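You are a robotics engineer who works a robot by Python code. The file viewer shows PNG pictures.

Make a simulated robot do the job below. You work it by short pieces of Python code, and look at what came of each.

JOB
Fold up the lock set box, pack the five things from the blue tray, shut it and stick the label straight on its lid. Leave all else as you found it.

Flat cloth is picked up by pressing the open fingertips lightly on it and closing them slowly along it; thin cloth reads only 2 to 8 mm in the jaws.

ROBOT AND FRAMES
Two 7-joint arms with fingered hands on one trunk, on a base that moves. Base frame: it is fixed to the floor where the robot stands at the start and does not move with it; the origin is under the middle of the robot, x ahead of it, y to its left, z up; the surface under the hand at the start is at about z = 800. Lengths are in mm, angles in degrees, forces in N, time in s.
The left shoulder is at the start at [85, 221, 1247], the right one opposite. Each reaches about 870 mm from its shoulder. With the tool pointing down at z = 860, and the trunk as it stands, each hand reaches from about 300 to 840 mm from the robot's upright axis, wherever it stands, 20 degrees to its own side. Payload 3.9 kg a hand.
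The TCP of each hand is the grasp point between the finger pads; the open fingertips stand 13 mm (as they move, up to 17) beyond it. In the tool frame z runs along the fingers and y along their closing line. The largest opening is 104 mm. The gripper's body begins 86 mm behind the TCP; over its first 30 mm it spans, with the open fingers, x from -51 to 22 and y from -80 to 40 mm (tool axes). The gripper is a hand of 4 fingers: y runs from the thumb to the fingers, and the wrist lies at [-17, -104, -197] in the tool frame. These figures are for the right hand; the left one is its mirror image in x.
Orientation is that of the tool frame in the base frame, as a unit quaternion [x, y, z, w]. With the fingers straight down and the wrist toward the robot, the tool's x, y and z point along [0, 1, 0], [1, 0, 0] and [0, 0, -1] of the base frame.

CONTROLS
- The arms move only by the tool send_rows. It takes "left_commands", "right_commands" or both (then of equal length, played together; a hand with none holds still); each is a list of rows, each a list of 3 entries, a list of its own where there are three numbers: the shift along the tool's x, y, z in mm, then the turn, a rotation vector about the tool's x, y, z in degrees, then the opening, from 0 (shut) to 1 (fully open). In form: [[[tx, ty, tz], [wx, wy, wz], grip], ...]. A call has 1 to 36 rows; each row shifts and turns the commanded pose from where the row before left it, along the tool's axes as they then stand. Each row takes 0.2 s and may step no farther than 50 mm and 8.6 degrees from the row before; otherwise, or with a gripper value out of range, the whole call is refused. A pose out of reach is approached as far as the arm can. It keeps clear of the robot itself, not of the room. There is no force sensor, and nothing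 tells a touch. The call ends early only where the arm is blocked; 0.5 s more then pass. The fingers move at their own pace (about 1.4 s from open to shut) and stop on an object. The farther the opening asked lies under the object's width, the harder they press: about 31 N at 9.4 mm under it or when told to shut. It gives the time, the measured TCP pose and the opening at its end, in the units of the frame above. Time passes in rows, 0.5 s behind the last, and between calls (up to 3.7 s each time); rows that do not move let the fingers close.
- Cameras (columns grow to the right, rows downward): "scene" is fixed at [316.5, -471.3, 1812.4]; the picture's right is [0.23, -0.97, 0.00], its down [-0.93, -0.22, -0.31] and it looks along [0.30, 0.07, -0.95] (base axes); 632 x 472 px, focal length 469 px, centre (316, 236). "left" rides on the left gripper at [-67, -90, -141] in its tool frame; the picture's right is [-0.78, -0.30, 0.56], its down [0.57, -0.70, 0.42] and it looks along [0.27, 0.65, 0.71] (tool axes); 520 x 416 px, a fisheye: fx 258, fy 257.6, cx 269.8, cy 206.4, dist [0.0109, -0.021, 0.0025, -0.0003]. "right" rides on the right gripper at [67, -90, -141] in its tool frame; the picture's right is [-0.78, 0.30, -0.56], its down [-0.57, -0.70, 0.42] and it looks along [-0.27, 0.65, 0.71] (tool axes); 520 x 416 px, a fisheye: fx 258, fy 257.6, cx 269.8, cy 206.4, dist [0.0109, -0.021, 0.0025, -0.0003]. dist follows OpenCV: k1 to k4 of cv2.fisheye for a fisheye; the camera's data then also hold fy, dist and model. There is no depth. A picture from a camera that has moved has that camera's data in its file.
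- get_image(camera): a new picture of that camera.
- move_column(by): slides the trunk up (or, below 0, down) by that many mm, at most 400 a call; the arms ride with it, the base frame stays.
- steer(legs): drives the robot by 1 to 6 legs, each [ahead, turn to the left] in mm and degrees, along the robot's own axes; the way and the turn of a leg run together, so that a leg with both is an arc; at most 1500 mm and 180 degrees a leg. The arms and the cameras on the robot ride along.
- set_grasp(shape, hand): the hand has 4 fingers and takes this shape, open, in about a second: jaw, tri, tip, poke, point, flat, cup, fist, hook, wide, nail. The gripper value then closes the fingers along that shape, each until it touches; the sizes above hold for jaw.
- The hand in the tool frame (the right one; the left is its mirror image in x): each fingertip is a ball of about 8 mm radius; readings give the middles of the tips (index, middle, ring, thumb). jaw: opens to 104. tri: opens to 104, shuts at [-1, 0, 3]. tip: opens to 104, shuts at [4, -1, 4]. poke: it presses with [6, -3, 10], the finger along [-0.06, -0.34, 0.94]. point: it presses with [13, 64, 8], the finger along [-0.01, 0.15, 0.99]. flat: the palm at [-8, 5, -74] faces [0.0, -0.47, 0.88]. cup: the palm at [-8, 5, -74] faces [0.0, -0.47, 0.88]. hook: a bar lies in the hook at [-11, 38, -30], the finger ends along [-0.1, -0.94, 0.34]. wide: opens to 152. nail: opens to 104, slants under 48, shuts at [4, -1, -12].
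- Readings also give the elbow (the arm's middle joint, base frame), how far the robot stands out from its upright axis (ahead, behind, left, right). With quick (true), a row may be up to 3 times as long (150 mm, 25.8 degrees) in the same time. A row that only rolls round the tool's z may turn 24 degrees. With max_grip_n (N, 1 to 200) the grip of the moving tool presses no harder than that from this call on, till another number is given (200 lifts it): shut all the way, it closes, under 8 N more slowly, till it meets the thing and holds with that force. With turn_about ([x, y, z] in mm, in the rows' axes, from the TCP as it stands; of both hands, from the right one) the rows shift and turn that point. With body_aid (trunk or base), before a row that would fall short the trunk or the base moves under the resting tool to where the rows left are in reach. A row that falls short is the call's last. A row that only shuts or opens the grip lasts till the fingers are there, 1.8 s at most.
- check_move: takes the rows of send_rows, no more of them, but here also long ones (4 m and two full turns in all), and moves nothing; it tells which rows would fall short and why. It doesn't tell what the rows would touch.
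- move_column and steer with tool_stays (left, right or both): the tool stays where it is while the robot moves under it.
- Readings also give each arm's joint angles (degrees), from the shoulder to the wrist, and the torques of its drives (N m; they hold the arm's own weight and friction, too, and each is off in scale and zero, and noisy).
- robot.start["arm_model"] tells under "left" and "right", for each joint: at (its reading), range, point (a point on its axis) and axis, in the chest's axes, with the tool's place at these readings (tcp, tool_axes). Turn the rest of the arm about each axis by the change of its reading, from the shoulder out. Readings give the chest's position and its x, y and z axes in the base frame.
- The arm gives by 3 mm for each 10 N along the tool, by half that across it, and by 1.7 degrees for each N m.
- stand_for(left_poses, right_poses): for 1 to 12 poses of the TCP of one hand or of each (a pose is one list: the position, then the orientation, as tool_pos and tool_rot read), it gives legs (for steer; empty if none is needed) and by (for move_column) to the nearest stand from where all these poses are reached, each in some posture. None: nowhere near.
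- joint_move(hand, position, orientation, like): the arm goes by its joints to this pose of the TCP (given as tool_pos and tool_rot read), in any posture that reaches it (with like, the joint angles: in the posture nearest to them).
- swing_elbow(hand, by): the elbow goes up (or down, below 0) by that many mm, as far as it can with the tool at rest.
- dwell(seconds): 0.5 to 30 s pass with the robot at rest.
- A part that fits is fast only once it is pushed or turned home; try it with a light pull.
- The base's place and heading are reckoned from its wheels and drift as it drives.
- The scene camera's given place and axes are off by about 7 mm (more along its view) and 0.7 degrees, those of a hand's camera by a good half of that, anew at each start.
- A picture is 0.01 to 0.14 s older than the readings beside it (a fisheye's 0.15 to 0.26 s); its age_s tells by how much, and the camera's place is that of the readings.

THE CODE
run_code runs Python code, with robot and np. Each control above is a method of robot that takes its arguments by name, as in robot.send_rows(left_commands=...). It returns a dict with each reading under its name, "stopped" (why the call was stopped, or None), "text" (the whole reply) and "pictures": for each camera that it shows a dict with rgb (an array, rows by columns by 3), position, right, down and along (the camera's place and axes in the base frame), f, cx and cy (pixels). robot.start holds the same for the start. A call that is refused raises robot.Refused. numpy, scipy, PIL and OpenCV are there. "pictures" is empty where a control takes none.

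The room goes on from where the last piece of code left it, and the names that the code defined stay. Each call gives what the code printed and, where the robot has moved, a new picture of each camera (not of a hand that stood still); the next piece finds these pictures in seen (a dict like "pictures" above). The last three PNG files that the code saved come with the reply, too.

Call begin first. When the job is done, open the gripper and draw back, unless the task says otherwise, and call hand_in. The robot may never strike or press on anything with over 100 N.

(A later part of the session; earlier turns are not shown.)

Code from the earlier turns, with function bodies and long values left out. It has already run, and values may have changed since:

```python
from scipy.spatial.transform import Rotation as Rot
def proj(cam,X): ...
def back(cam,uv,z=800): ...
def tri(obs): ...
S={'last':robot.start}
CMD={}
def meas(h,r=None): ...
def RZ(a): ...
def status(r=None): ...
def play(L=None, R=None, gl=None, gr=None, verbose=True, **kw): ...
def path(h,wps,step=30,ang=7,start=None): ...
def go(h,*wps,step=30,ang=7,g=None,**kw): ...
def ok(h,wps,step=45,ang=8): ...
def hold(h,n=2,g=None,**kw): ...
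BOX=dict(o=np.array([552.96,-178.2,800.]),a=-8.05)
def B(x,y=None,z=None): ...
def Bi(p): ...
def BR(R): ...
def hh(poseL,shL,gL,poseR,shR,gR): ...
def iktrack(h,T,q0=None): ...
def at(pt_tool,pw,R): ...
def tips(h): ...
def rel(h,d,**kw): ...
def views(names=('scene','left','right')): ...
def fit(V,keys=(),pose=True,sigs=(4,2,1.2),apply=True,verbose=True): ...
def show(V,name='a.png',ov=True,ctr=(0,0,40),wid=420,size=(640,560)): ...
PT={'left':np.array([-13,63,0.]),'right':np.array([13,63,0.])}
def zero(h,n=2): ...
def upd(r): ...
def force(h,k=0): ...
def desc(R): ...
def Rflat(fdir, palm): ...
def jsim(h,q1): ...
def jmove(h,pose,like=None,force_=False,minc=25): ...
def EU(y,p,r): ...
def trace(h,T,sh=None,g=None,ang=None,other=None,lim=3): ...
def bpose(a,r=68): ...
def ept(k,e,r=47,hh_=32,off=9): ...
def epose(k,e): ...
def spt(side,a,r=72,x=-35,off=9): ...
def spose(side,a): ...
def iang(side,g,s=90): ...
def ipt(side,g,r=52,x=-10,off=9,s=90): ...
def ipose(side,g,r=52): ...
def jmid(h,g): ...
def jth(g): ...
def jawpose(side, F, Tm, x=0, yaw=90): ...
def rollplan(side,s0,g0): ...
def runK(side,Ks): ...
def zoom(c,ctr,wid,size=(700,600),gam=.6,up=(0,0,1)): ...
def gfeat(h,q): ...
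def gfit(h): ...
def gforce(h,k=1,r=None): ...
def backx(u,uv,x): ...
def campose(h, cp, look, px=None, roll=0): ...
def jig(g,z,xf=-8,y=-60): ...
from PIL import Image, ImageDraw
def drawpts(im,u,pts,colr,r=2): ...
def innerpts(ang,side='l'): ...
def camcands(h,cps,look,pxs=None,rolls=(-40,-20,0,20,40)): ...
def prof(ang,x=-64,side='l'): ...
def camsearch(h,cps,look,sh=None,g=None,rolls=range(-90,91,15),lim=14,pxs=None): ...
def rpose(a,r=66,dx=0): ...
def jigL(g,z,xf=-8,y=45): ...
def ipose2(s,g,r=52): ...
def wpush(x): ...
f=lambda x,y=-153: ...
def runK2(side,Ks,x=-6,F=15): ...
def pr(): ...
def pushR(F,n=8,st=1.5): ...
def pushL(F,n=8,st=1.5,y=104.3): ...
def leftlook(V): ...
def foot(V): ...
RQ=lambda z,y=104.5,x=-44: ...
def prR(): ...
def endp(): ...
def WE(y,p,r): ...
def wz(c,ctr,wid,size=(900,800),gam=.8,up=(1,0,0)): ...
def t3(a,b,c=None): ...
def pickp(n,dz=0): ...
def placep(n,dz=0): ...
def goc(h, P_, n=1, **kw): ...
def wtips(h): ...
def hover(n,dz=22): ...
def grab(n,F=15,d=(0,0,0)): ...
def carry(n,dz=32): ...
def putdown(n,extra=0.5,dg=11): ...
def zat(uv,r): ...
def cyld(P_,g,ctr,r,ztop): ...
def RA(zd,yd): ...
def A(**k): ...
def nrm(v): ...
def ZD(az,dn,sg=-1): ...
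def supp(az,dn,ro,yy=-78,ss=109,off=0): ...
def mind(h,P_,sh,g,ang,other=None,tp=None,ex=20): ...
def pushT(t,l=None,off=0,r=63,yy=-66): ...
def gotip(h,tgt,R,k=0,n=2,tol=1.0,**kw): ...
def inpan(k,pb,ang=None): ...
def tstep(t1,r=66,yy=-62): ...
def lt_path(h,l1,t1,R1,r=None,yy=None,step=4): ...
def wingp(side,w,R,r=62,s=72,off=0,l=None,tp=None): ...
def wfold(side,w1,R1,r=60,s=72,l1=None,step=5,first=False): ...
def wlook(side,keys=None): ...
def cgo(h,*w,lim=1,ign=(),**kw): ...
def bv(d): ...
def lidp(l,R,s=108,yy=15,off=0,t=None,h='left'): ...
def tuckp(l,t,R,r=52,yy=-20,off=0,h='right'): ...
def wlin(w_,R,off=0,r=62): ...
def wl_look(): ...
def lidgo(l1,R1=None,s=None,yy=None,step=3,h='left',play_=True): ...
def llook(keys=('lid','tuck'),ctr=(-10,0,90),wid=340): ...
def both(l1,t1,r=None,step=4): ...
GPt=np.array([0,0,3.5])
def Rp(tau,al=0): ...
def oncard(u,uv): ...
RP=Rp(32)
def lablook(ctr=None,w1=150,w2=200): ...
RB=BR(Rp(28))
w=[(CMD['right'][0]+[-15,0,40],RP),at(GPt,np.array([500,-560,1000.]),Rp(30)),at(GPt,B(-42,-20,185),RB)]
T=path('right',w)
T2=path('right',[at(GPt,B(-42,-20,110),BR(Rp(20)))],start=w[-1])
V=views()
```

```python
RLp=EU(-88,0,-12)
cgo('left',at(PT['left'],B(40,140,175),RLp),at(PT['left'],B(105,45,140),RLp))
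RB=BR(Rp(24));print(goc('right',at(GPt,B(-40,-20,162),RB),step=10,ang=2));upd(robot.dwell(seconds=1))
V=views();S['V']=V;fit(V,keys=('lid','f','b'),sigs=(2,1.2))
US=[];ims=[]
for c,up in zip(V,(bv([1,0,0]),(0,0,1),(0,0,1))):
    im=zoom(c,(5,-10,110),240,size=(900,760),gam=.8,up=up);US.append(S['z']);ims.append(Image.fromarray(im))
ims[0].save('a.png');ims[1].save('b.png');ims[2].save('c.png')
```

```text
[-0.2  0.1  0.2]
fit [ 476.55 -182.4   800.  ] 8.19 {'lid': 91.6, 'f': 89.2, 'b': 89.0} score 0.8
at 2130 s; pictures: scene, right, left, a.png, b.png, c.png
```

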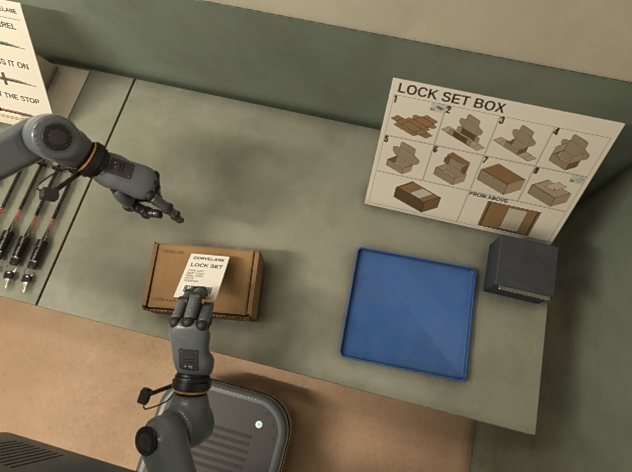

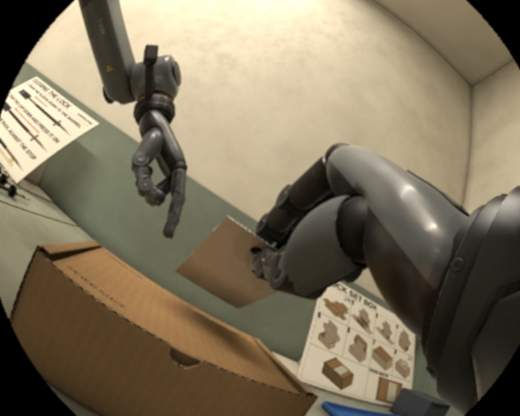

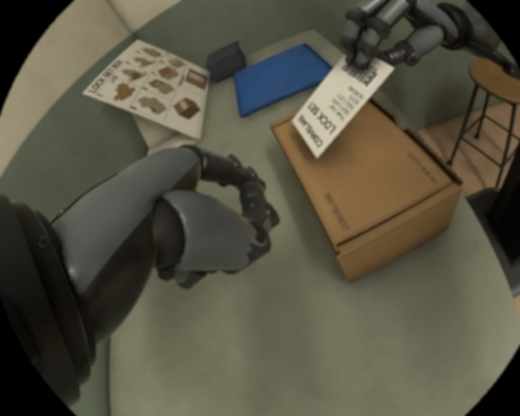

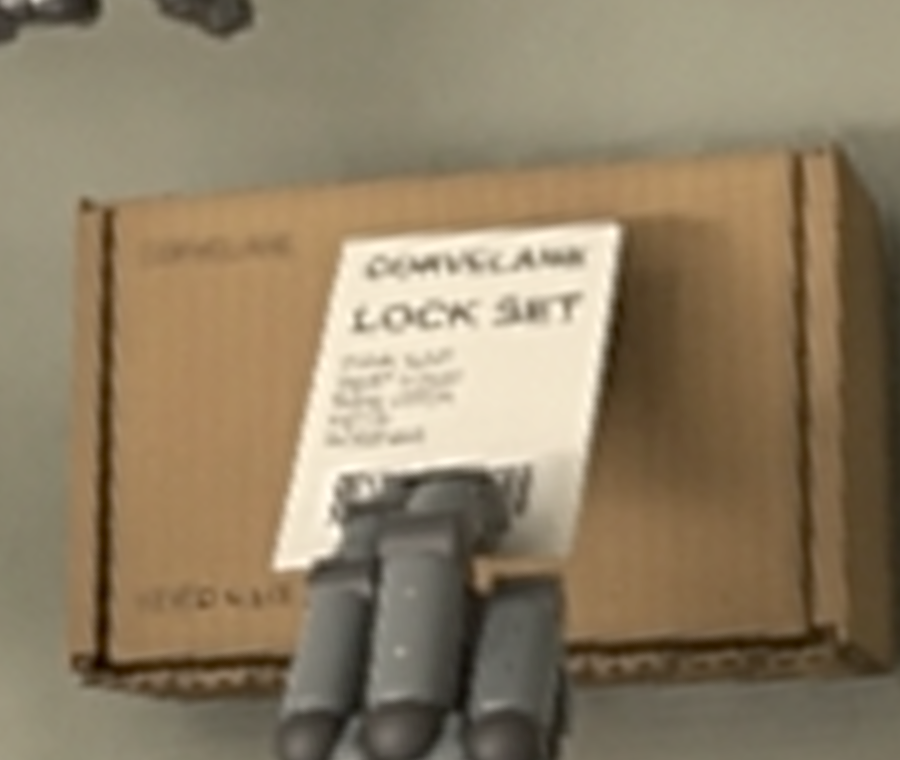

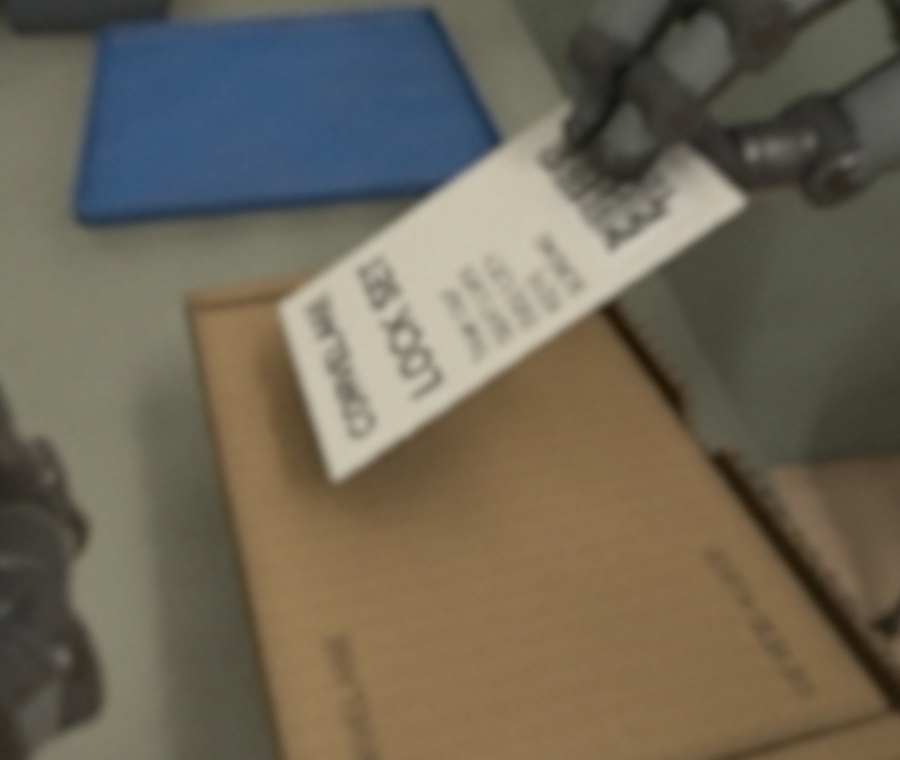

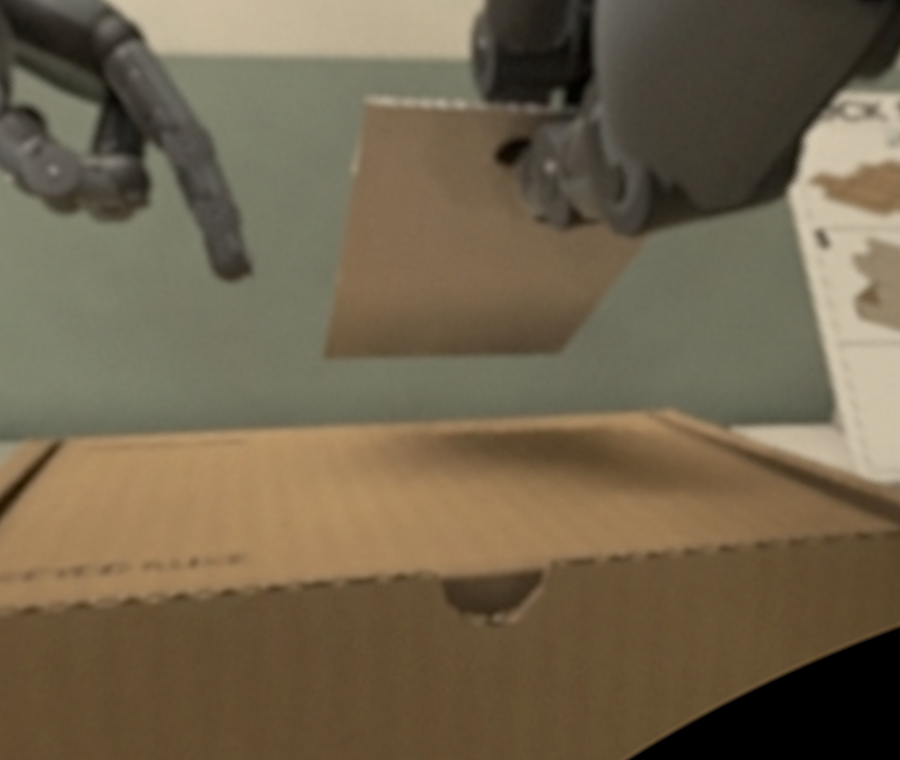

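```python
pts={'FL':((342,239),(336,484),(325,358)),'FR':((623,221),(277,303),(561,350)),'NL':((273,571),(748,200),(364,97)),
'lidBL':((113,207),None,(64,441)),'lidBR':((793,152),(193,310),(648,412)),'lidFL':((110,664),(882,708),None)}
for k,v in pts.items():
    X,e=tri([(u,q) for u,q in zip(US,v) if q]);print(k,Bi(X).round(1),np.round(e,1))
    if k[0]!='l': print('    L+R',Bi(tri([(US[1],v[1]),(US[2],v[2])])[0]).round(1),' S+R',Bi(tri([(US[0],v[0]),(US[2],v[2])])[0]).round(1),' S+L',Bi(tri([(US[0],v[0]),(US[1],v[1])])[0]).round(1))
for q in ((113,207),(793,152),(110,664),(806,625)): print('scene lid',Bi(back(US[0],q,884.8)).round(1))
for q in ((193,310),(282,758),(882,708),(730,758),(607,312)): print('left lid',Bi(back(US[1],q,884.8)).round(1))
print('NR',Bi(back(US[0],(571,555),968)).round(1),Bi(back(US[0],(273,571),968)).round(1),tips('right').round(1))
```

```text
FL [ 44.1  19.9 112.1] [4.6 6.7 2.3]
    L+R [ 42.9  20.1 112. ]  S+R [ 45.2  19.5 112.4]  S+L [ 44.1  20.3 111.6]
FR [ 44.  -57.2 112.4] [5.1 4.6 2.7]
    L+R [ 42.9 -55.8 112.9]  S+R [ 45.  -57.6 112.7]  S+L [ 43.9 -57.8 111.5]
NL [-54.7  19.9 170.4] [4.2 1.9 4.5]
    L+R [-54.7  20.7 170.7]  S+R [-54.4  19.8 170.5]  S+L [-54.9  19.4 169.9]
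lidBL [66.5 97.3 85.9] [3.1 3.1]
lidBR [ 66.7 -99.3  86.5] [3.2 3.4 1.2]
lidFL [-63.4  96.4  80.6] [0.9 1.2]
scene lid [66.8 96.8 84.8]
scene lid [ 68.1 -99.3  84.8]
scene lid [-64.2  94.9  84.8]
scene lid [ -60.9 -100.1   84.8]
left lid [  65.9 -100.6   84.8]
left lid [67.6 70.5 84.8]
left lid [-60.5  98.3  84.8]
left lid [-22.6  99.   84.8]
left lid [-64.7 -58.2  84.8]
NR [-53.4 -57.  168. ] [-54.1  19.7 168. ] [[ -39.6  -12.9  166.6]
 [ -38.5  -30.6  167.8]
 [-104.2  -49.7  186.4]
 [ -46.3  -21.4  157.6]]
at 2130 s; pictures: none, as the robot has not moved
```

```python
p0_=meas('right')[0].copy()
tgt=p0_+bv([15.0,-2.5,-21.5])
go('right',CMD['right'][0]+bv([15,-2.5,-17]),step=6,verbose=False)
for i in range(3):
    hold('right',1,verbose=False);e=meas('right')[0]-tgt;print(RZ(-BOX['a']).apply(e).round(1))
    if np.linalg.norm(e)<.9: break
    go('right',CMD['right'][0]-e*.8,verbose=False)
upd(robot.dwell(seconds=.6));print(RZ(-BOX['a']).apply(meas('right')[0]-p0_).round(1),desc(meas('right')[1]))
def lab3(ctr=(5,-10,95),wid=220):
    V=views();S['V']=V;US=[]
    for c,up,nm in zip(V,(bv([1,0,0]),(0,0,1),(0,0,1)),'abc'):
        im=zoom(c,ctr,wid,size=(900,760),gam=.8,up=up);u=S['z'];US.append(u);I=Image.fromarray(im);dr=ImageDraw.Draw(I)
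        for p_ in ((59.5,17.3),(59.5,-59.8),(-55.8,17.3),(-55.8,-59.8)):
            q=np.array(proj(u,B(p_[0],p_[1],85))).ravel();dr.ellipse([q[0]-2.5,q[1]-2.5,q[0]+2.5,q[1]+2.5],fill=(255,0,0))
        I.save(nm+'.png')
    return US
US=lab3()
```

```text
[1.3 0.1 4.9]
[-2.8 -0.6  0.8]
[ 1.6 -0.1  0.8]
[ 15.6  -0.5 -22.4] [  0. -66.  -0.]
at 2134 s; pictures: scene, right, a.png, b.png, c.png
```

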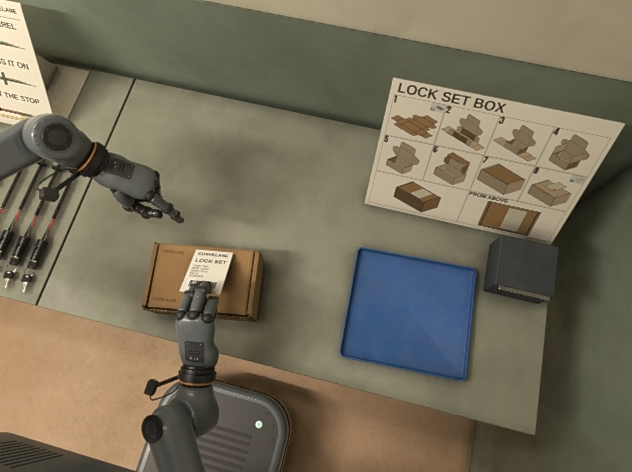

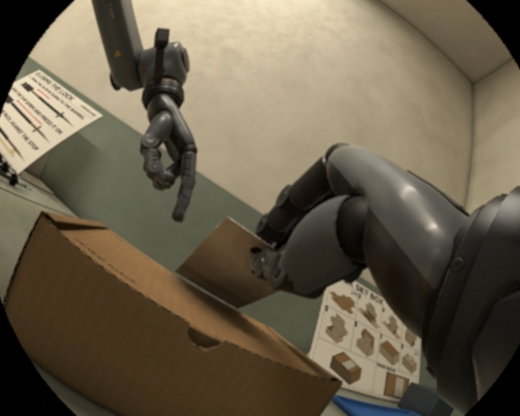

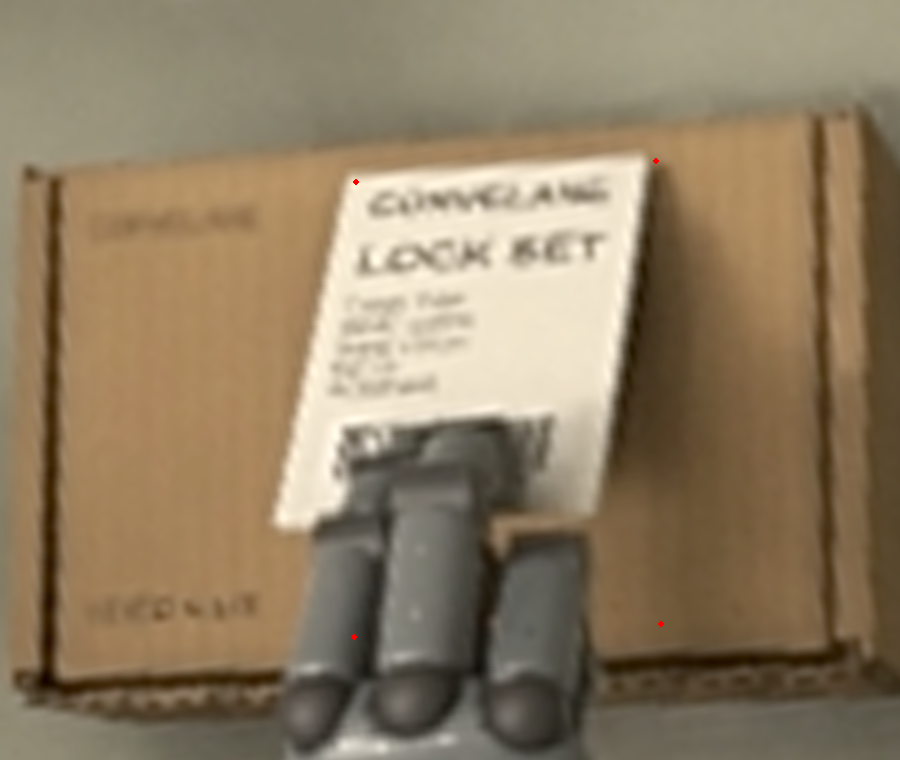

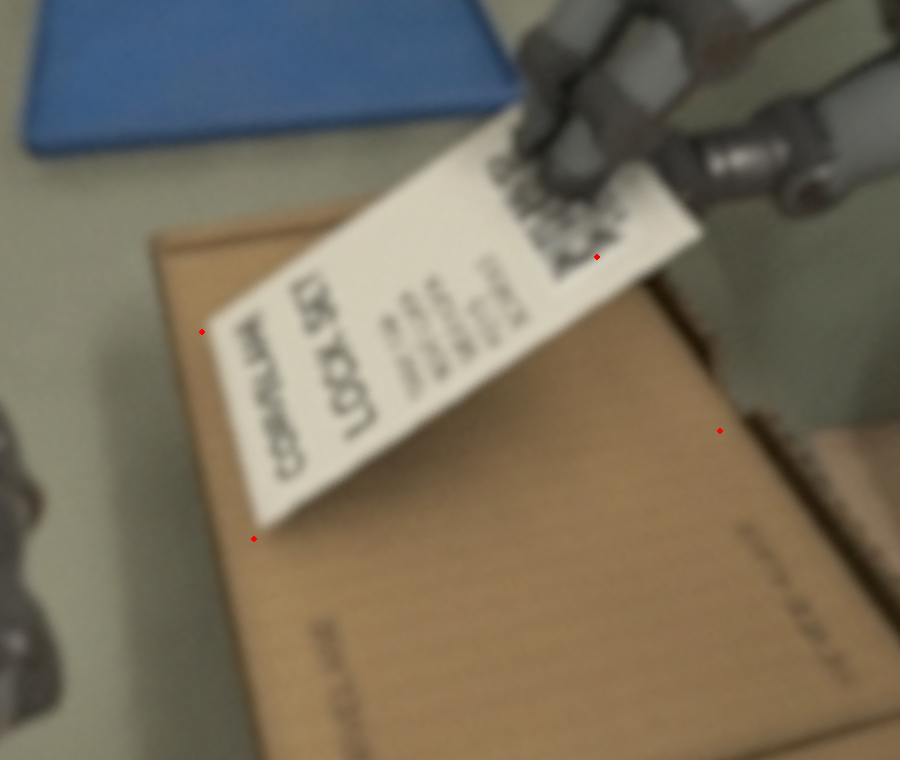

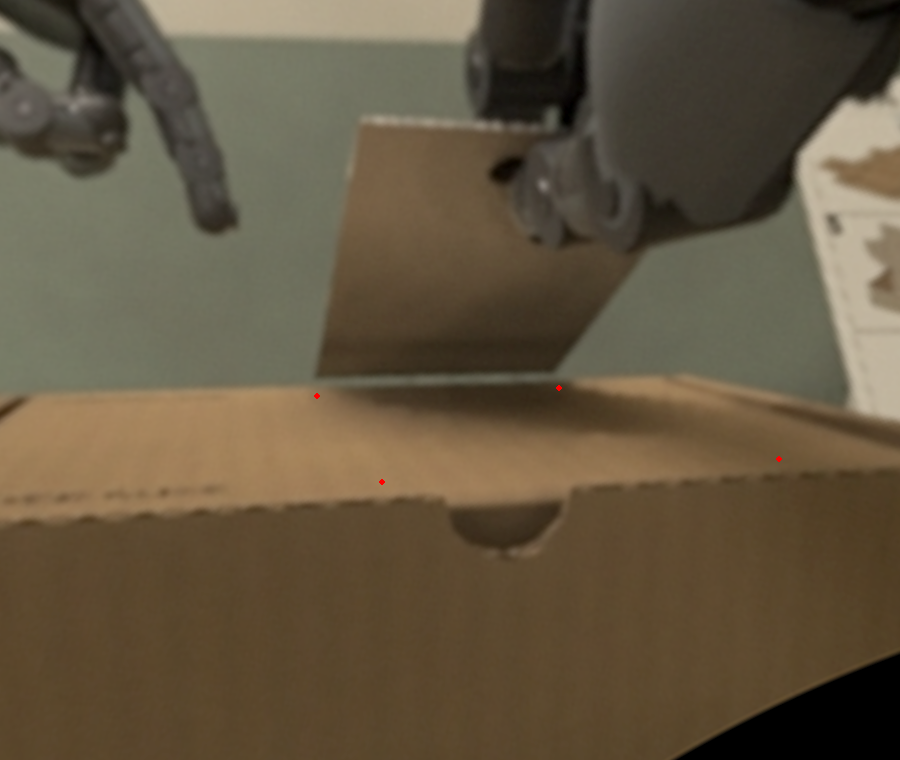

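```python
p1_=meas('right')[0].copy();c1_=CMD['right'][0].copy()
wp=[(0,-1,-2.5),(0,-1,-5),(-1.4,-1,-7.5),(-2.7,-1,-10),(-4,-1,-12.5),(-5.1,-1,-15),(-6.1,-1,-17.5),(-7,-1,-20)]
play(R=[(c1_+bv(d),CMD['right'][1]) for d in wp for k in (0,1)],verbose=False);hold('right',2,verbose=False)
print(RZ(-BOX['a']).apply(meas('right')[0]-p1_).round(1),tips('right')[[0,1,3]].round(1).tolist())
US=lab3()
```

```text
[ -7.2  -3.  -18.6] [[-31.2, -16.5, 125.6], [-30.8, -34.6, 125.2], [-35.9, -23.8, 116.2]]
at 2138 s; pictures: scene, right, a.png, b.png, c.png
```

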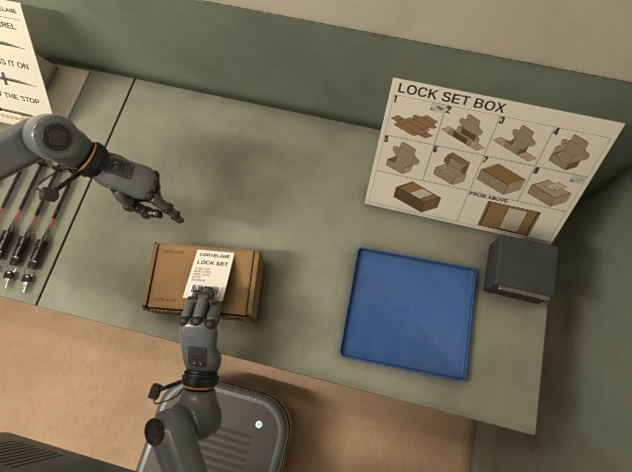

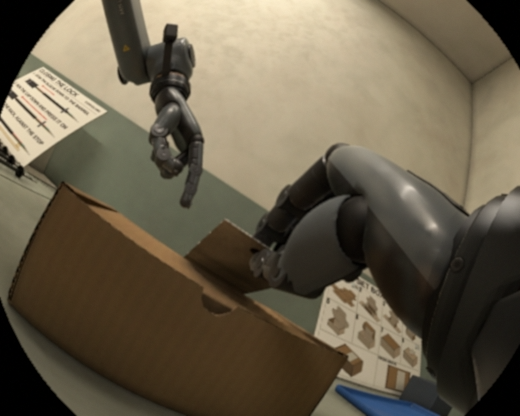

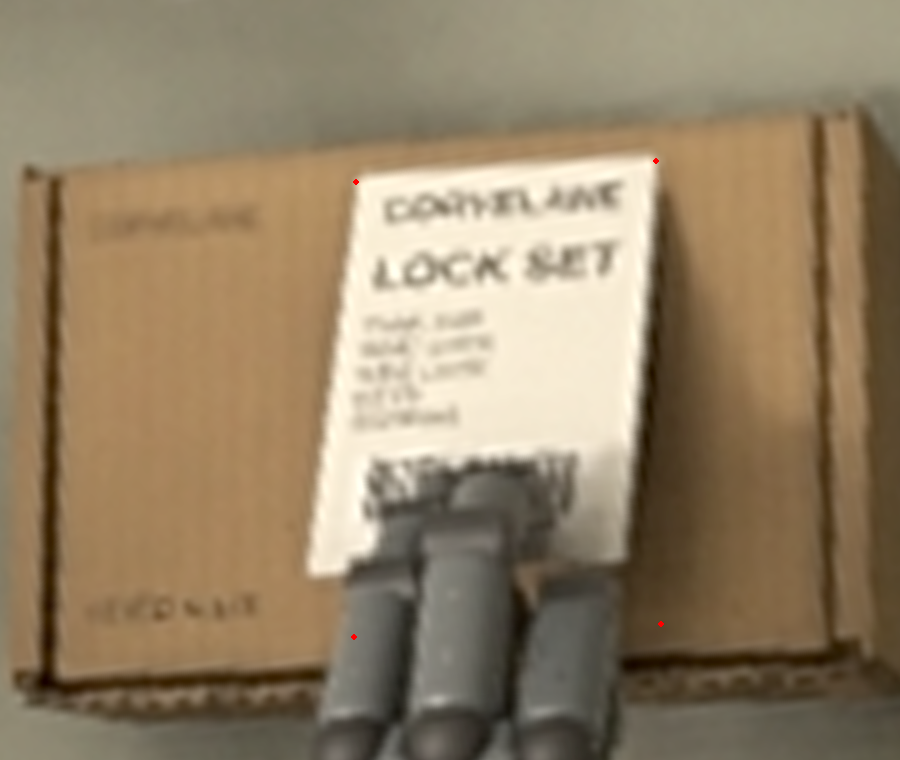

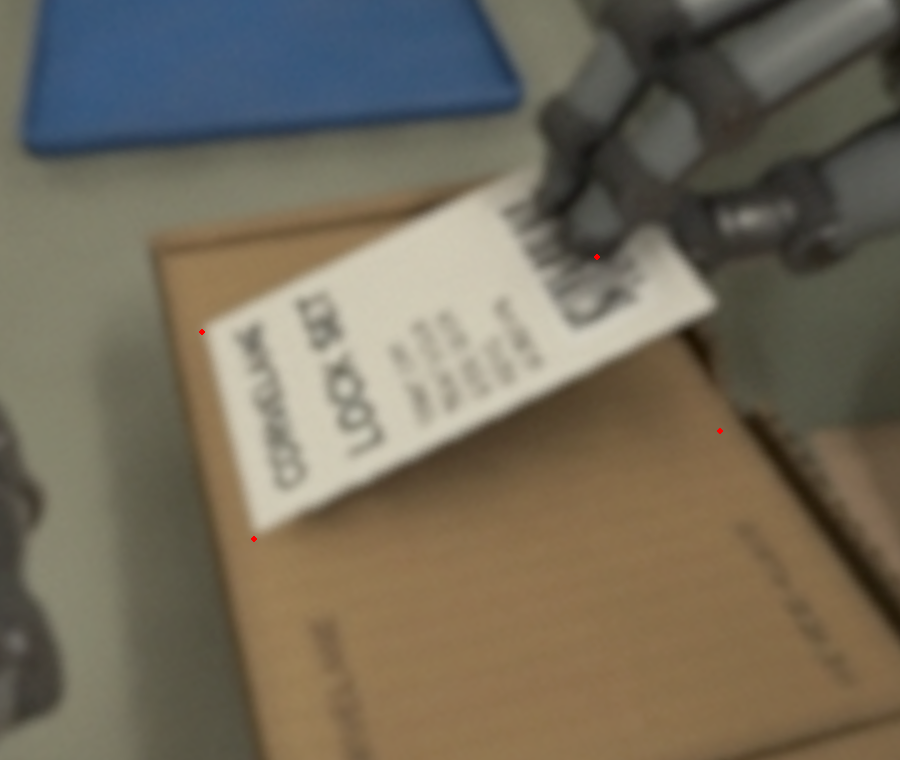

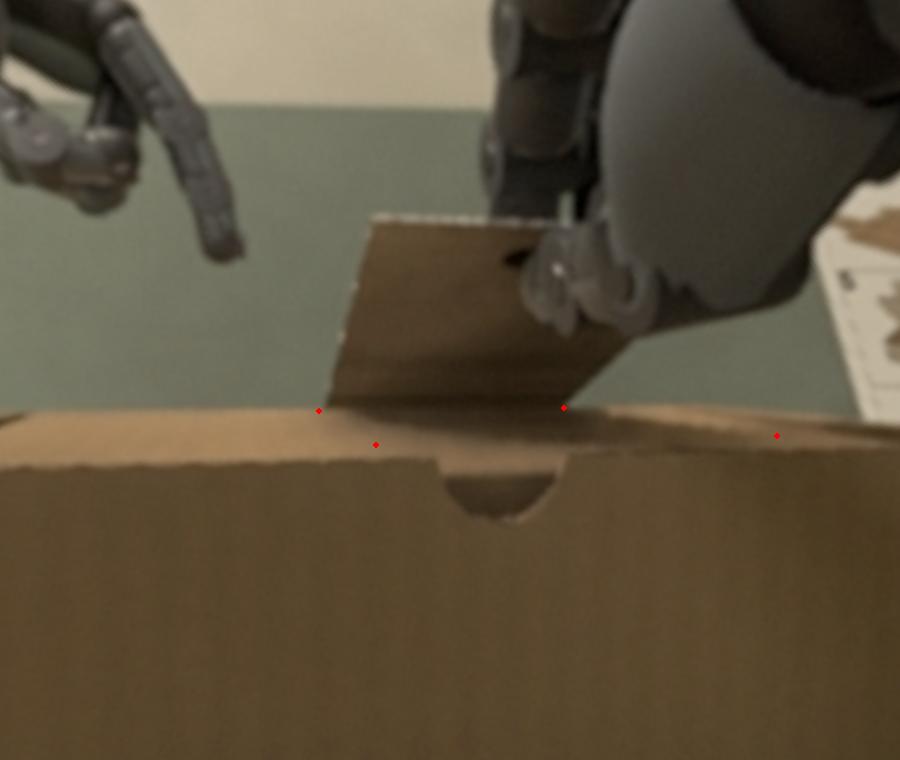

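```python
c1_=CMD['right'][0].copy();p2_=meas('right')[0].copy()
wp=[(-1,.3,-2.5),(-1.8,.6,-5),(-2.5,.9,-7.5),(-3,1,-9)]
play(R=[(c1_+bv(d),CMD['right'][1]) for d in wp for k in (0,1)],verbose=False);hold('right',2,verbose=False)
print(RZ(-BOX['a']).apply(meas('right')[0]-p2_).round(1),tips('right')[[0,1,3]].round(1).tolist())
RLp=EU(-88,5,-15)
for x in (48,30,10): print(x,hh(at(PT['left'],B(x,-21,93),RLp),'point',1,CMD['right'],'tri',0))
cgo('left',at(PT['left'],B(52,-15,122),RLp));print(gotip('left',[48,-21,112],RLp))
US=lab3()
for q,k in (((0,0),0),): pass
```

```text
[-5.4  2.2 -8.3] [[-36.6, -14.3, 117.3], [-35.7, -31.9, 118.3], [-42.2, -22.2, 107.1]]
48 (68.3, 'index', 'index')
30 (50.6, 'index', 'index')
10 (31.0, 'index', 'index')
[ 1.6 -0.8  0.1]
at 2143 s; pictures: scene, right, left, a.png, b.png, c.png
```

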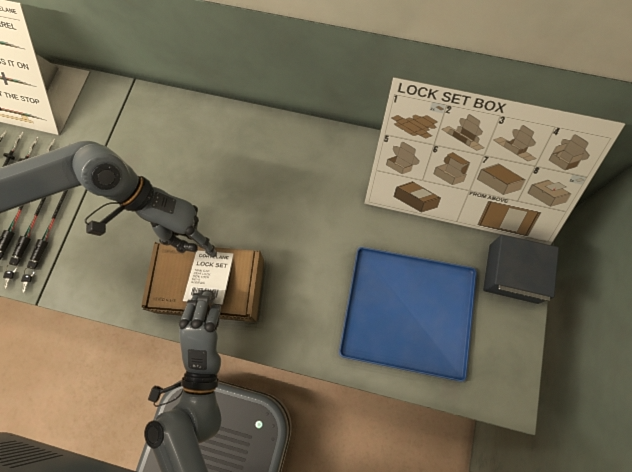

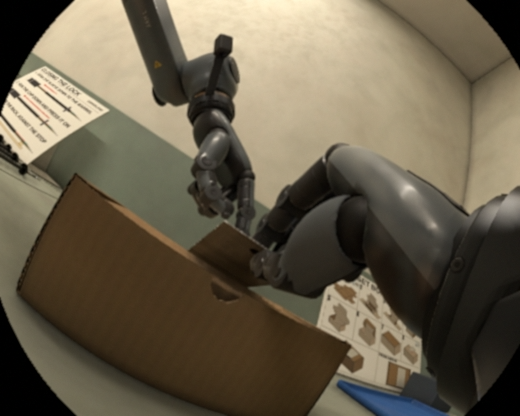

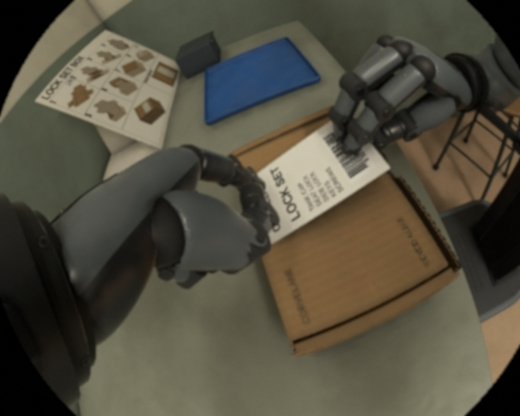

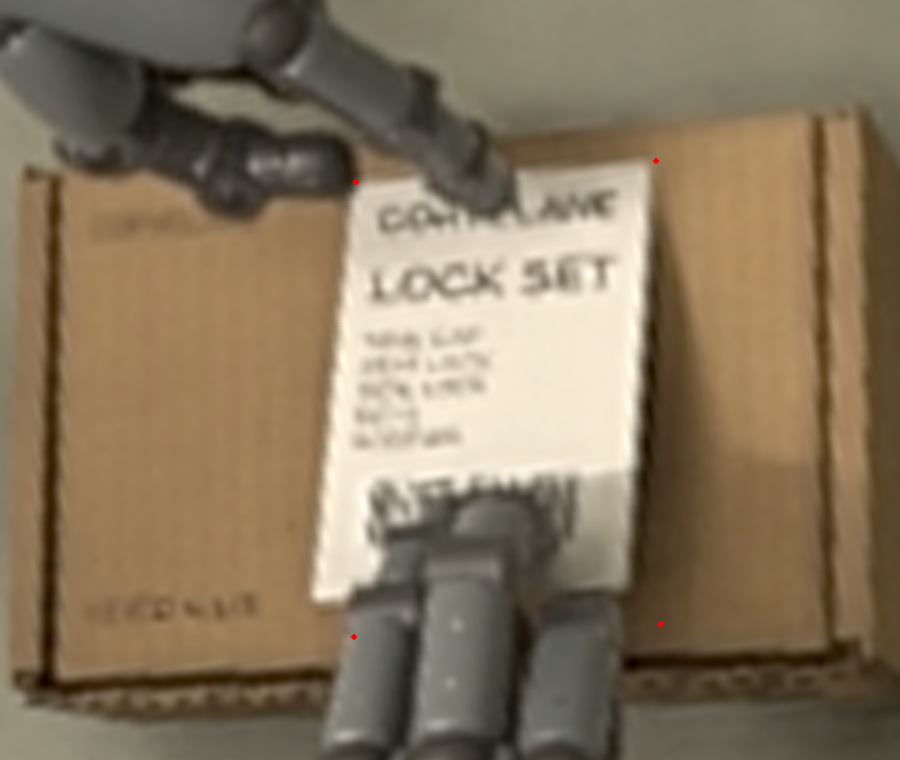

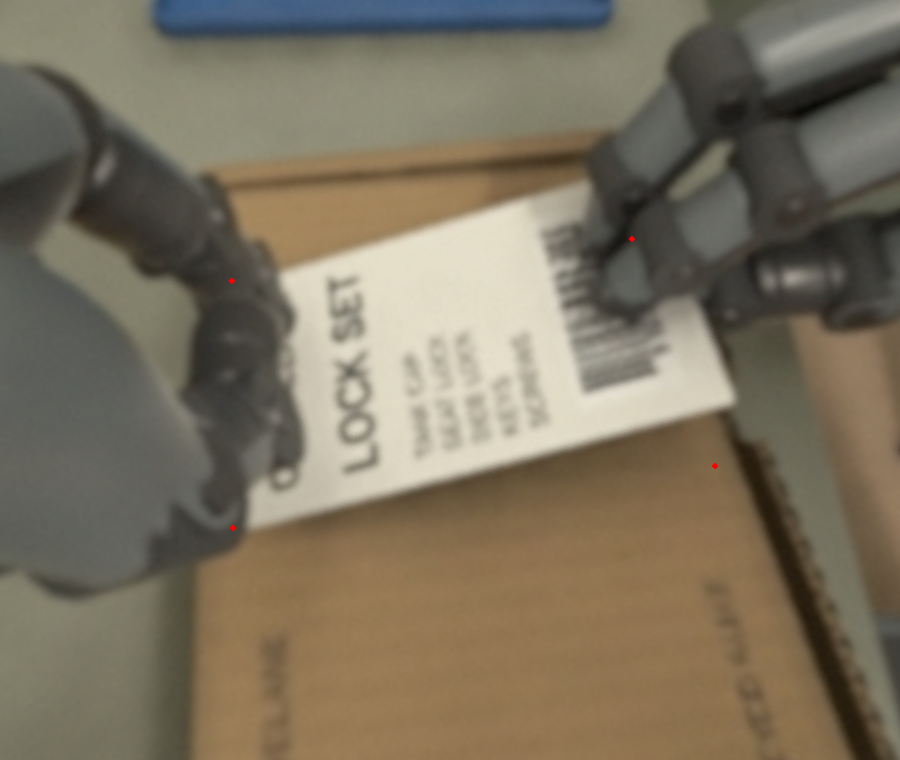

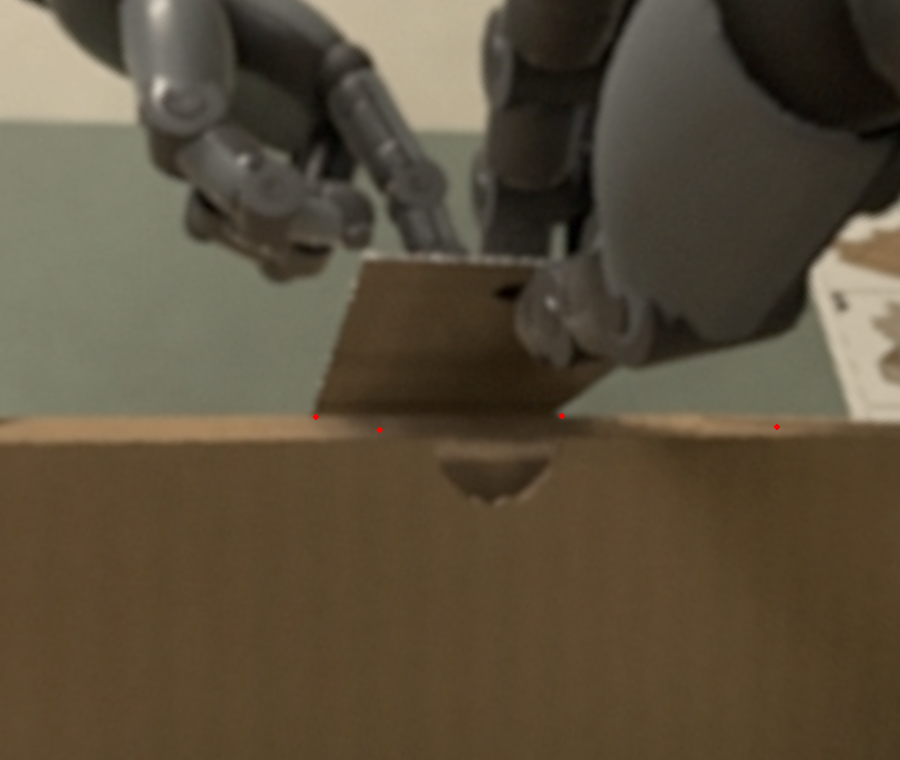

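```python
def dab(h,F=5,zmin=86,z0=99,step=1.5,k=0,verbose=True):
    dz=tips(h)[k][2]-z0
    if dz>0: rel(h,[0,0,-dz],step=5,verbose=False)
    zero(h,1);log=[]
    for i in range(12):
        rel(h,[0,0,-step],verbose=False);F_=force(h,k);t_=tips(h)[k];log.append((round(float(t_[2]),1),round(float(F_[2]),1)))
        if F_[2]>F or t_[2]<zmin: break
    if verbose: print(t_.round(1),log)
dab('left',5)
US=lab3()
```

```text
[ 48.6 -22.7  96.3] [(98.4, 0.7), (95.6, 1.1), (98.1, 2.1), (96.3, 4.9), (96.3, 7.1)]
at 2147 s; pictures: scene, left, a.png, b.png, c.png
```

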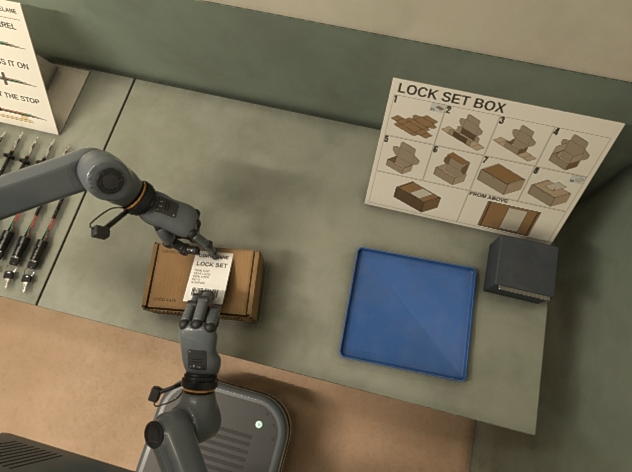

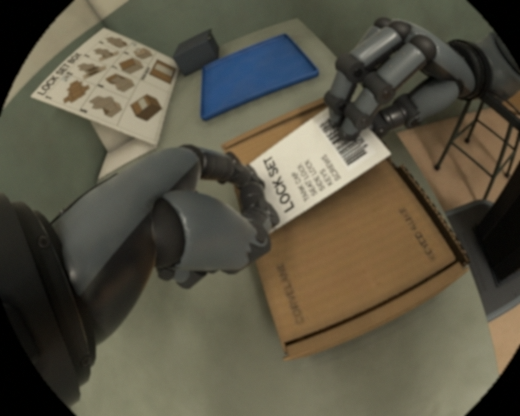

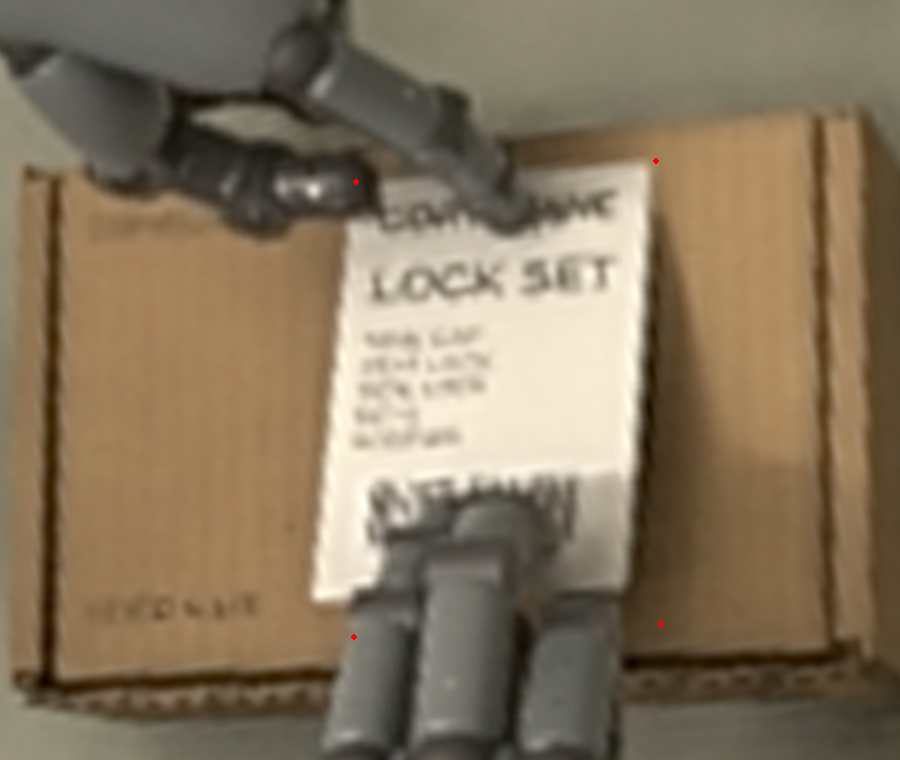

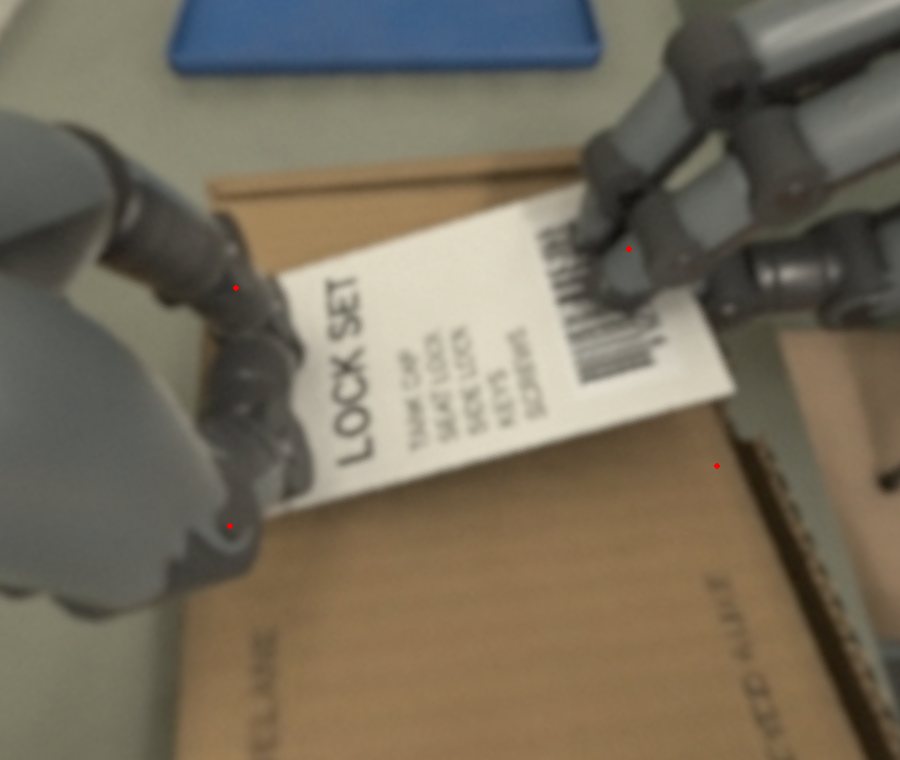

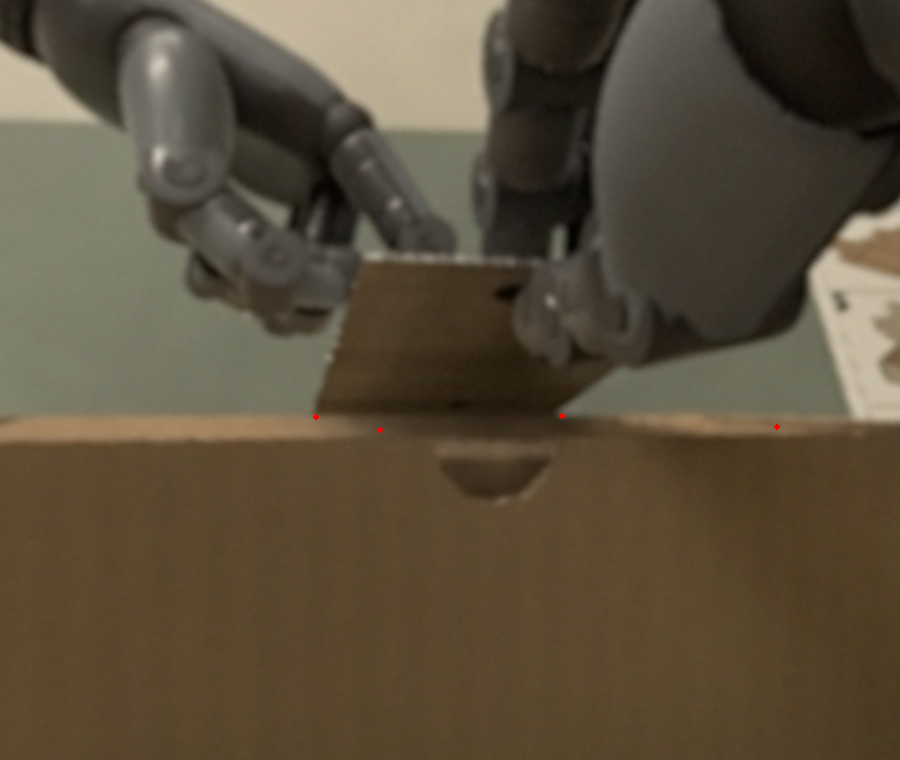

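```python
hold('right',1,g=.12,verbose=False);hold('right',2,verbose=False);print(tips('right')[[0,1,3]].round(1).tolist())
rel('right',[-12,0,1],step=3,verbose=False)
rel('right',[-22,0,4],step=5,verbose=False);hold('right',2,verbose=False);print(tips('right')[[0,1,3]].round(1).tolist())
US=lab3()
```

```text
[[-32.0, -12.8, 125.6], [-31.7, -32.4, 125.2], [-45.6, -21.0, 98.0]]
[[-62.5, -12.8, 130.7], [-62.2, -32.4, 130.3], [-75.2, -21.4, 104.5]]
at 2153 s; pictures: scene, right, a.png, b.png, c.png
```

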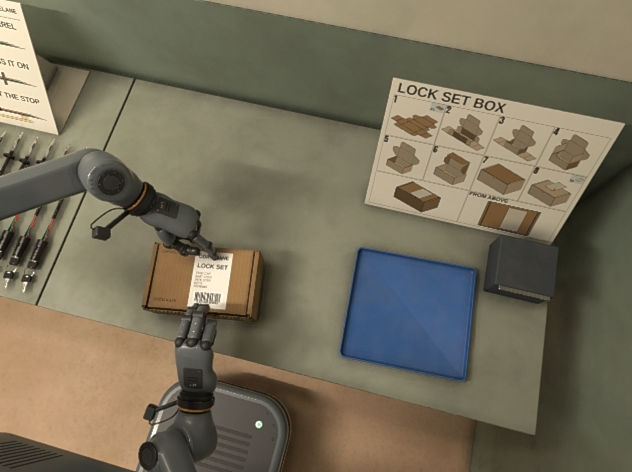

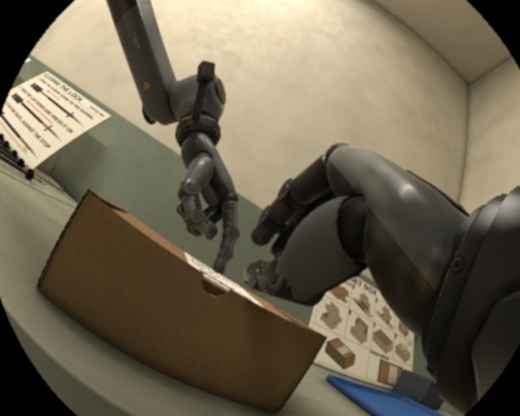

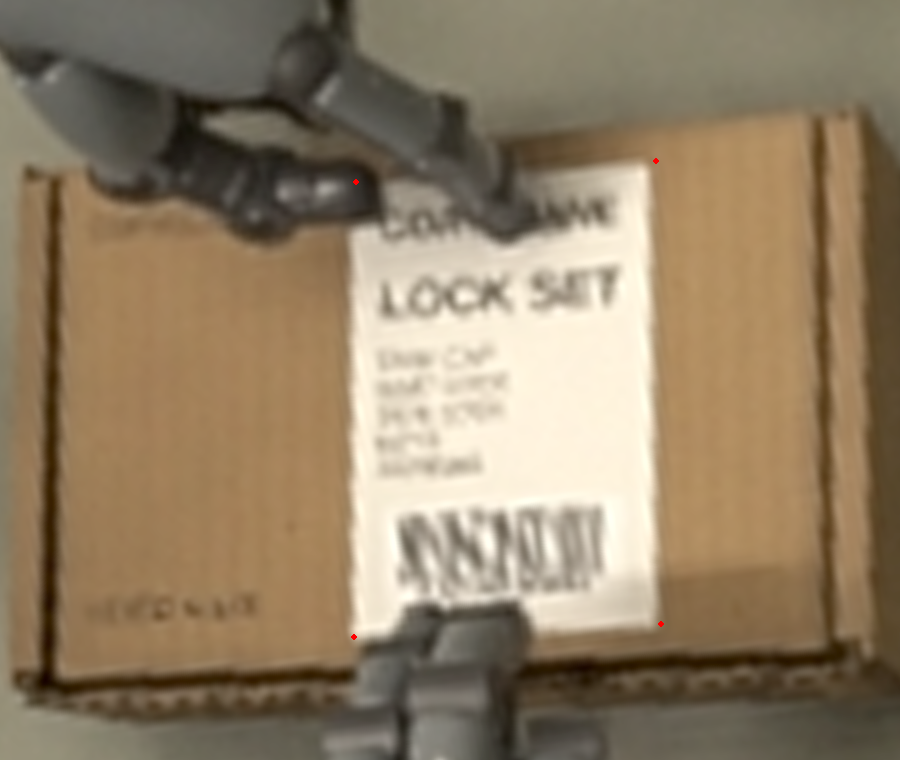

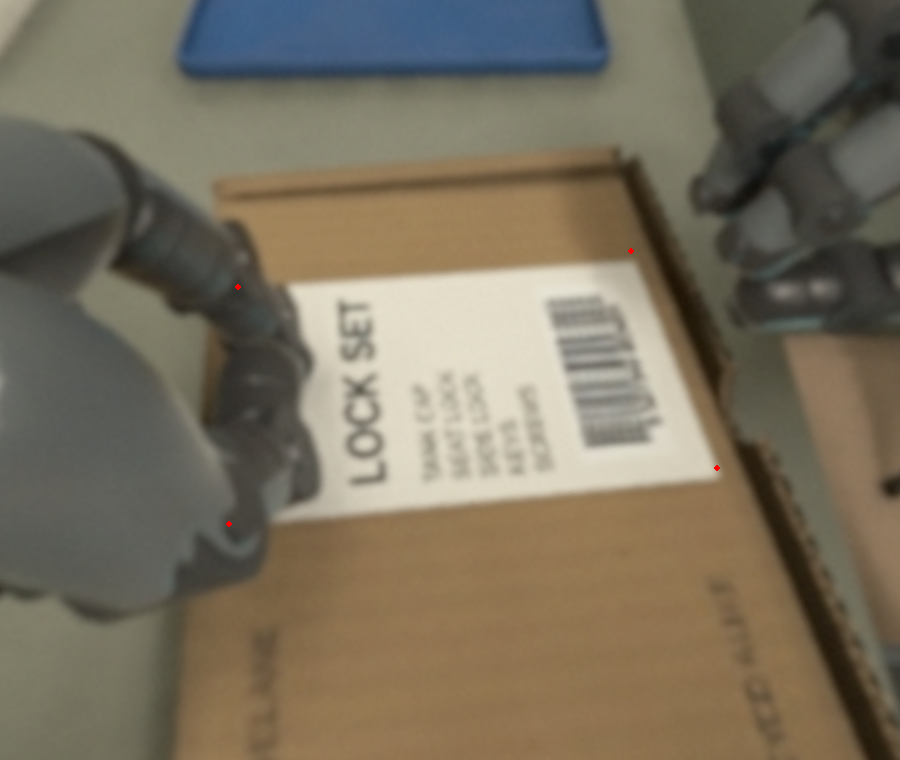

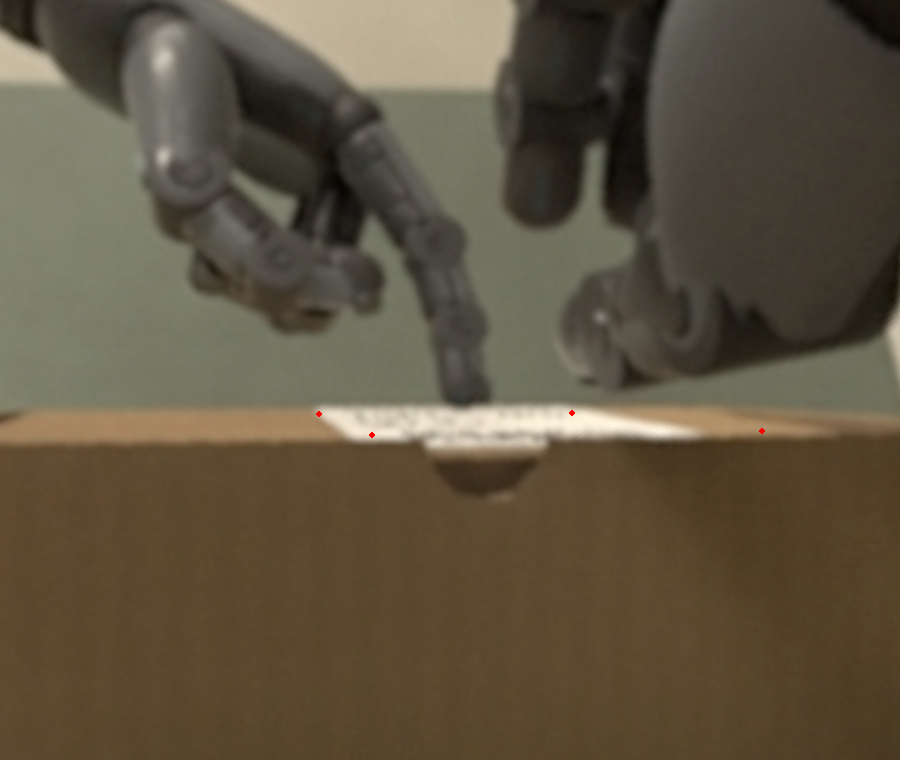

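```python
cgo('right',at(GPt,B(-95,-110,160),BR(Rot.from_euler('z',25,degrees=True)*Rp(35))),ign=('thumb-f',))
V=views();fit(V,keys=('lid',),sigs=(2,1.2))
def dabs(P,F=5.5,h='left'):
    for x,y in P:
        t_=tips(h)[0];rel(h,[0,0,104-t_[2]+4],step=8,verbose=False)
        t_=tips(h)[0];rel(h,[x-t_[0],y-t_[1],102-t_[2]],step=12,verbose=False)
        dab(h,F,zmin=82,z0=98,step=1.8)
dabs([(36,-21),(24,-21),(12,-21),(0,-21)])
US=lab3();fit(S['V'],keys=('lid',),sigs=(2,1.2))
```

```text
fit [ 476.65 -182.35  800.  ] 8.35 {'lid': 91.5} score 0.85
[ 35.4 -23.7  91. ] [(96.8, 0.4), (94.6, 0.3), (92.6, -0.4), (91.0, 1.3), (93.0, 3.4), (91.0, 5.6)]
[ 25.6 -21.4  92. ] [(95.7, 1.4), (94.7, 1.2), (93.1, 1.4), (92.7, 4.1), (92.0, 6.6)]
[ 12.7 -21.3  91.1] [(97.0, 0.4), (94.4, 0.1), (92.4, 0.3), (91.9, 0.7), (91.3, 3.8), (91.1, 7.4)]
[  0.1 -23.8  92. ] [(96.4, 1.1), (94.8, 0.7), (91.6, 0.5), (91.3, 1.1), (91.0, 2.6), (92.0, 5.9)]
fit [ 476.75 -182.7   800.  ] 8.53 {'lid': 91.8} score 0.86
at 2176 s; pictures: scene, right, left, a.png, b.png, c.png
```

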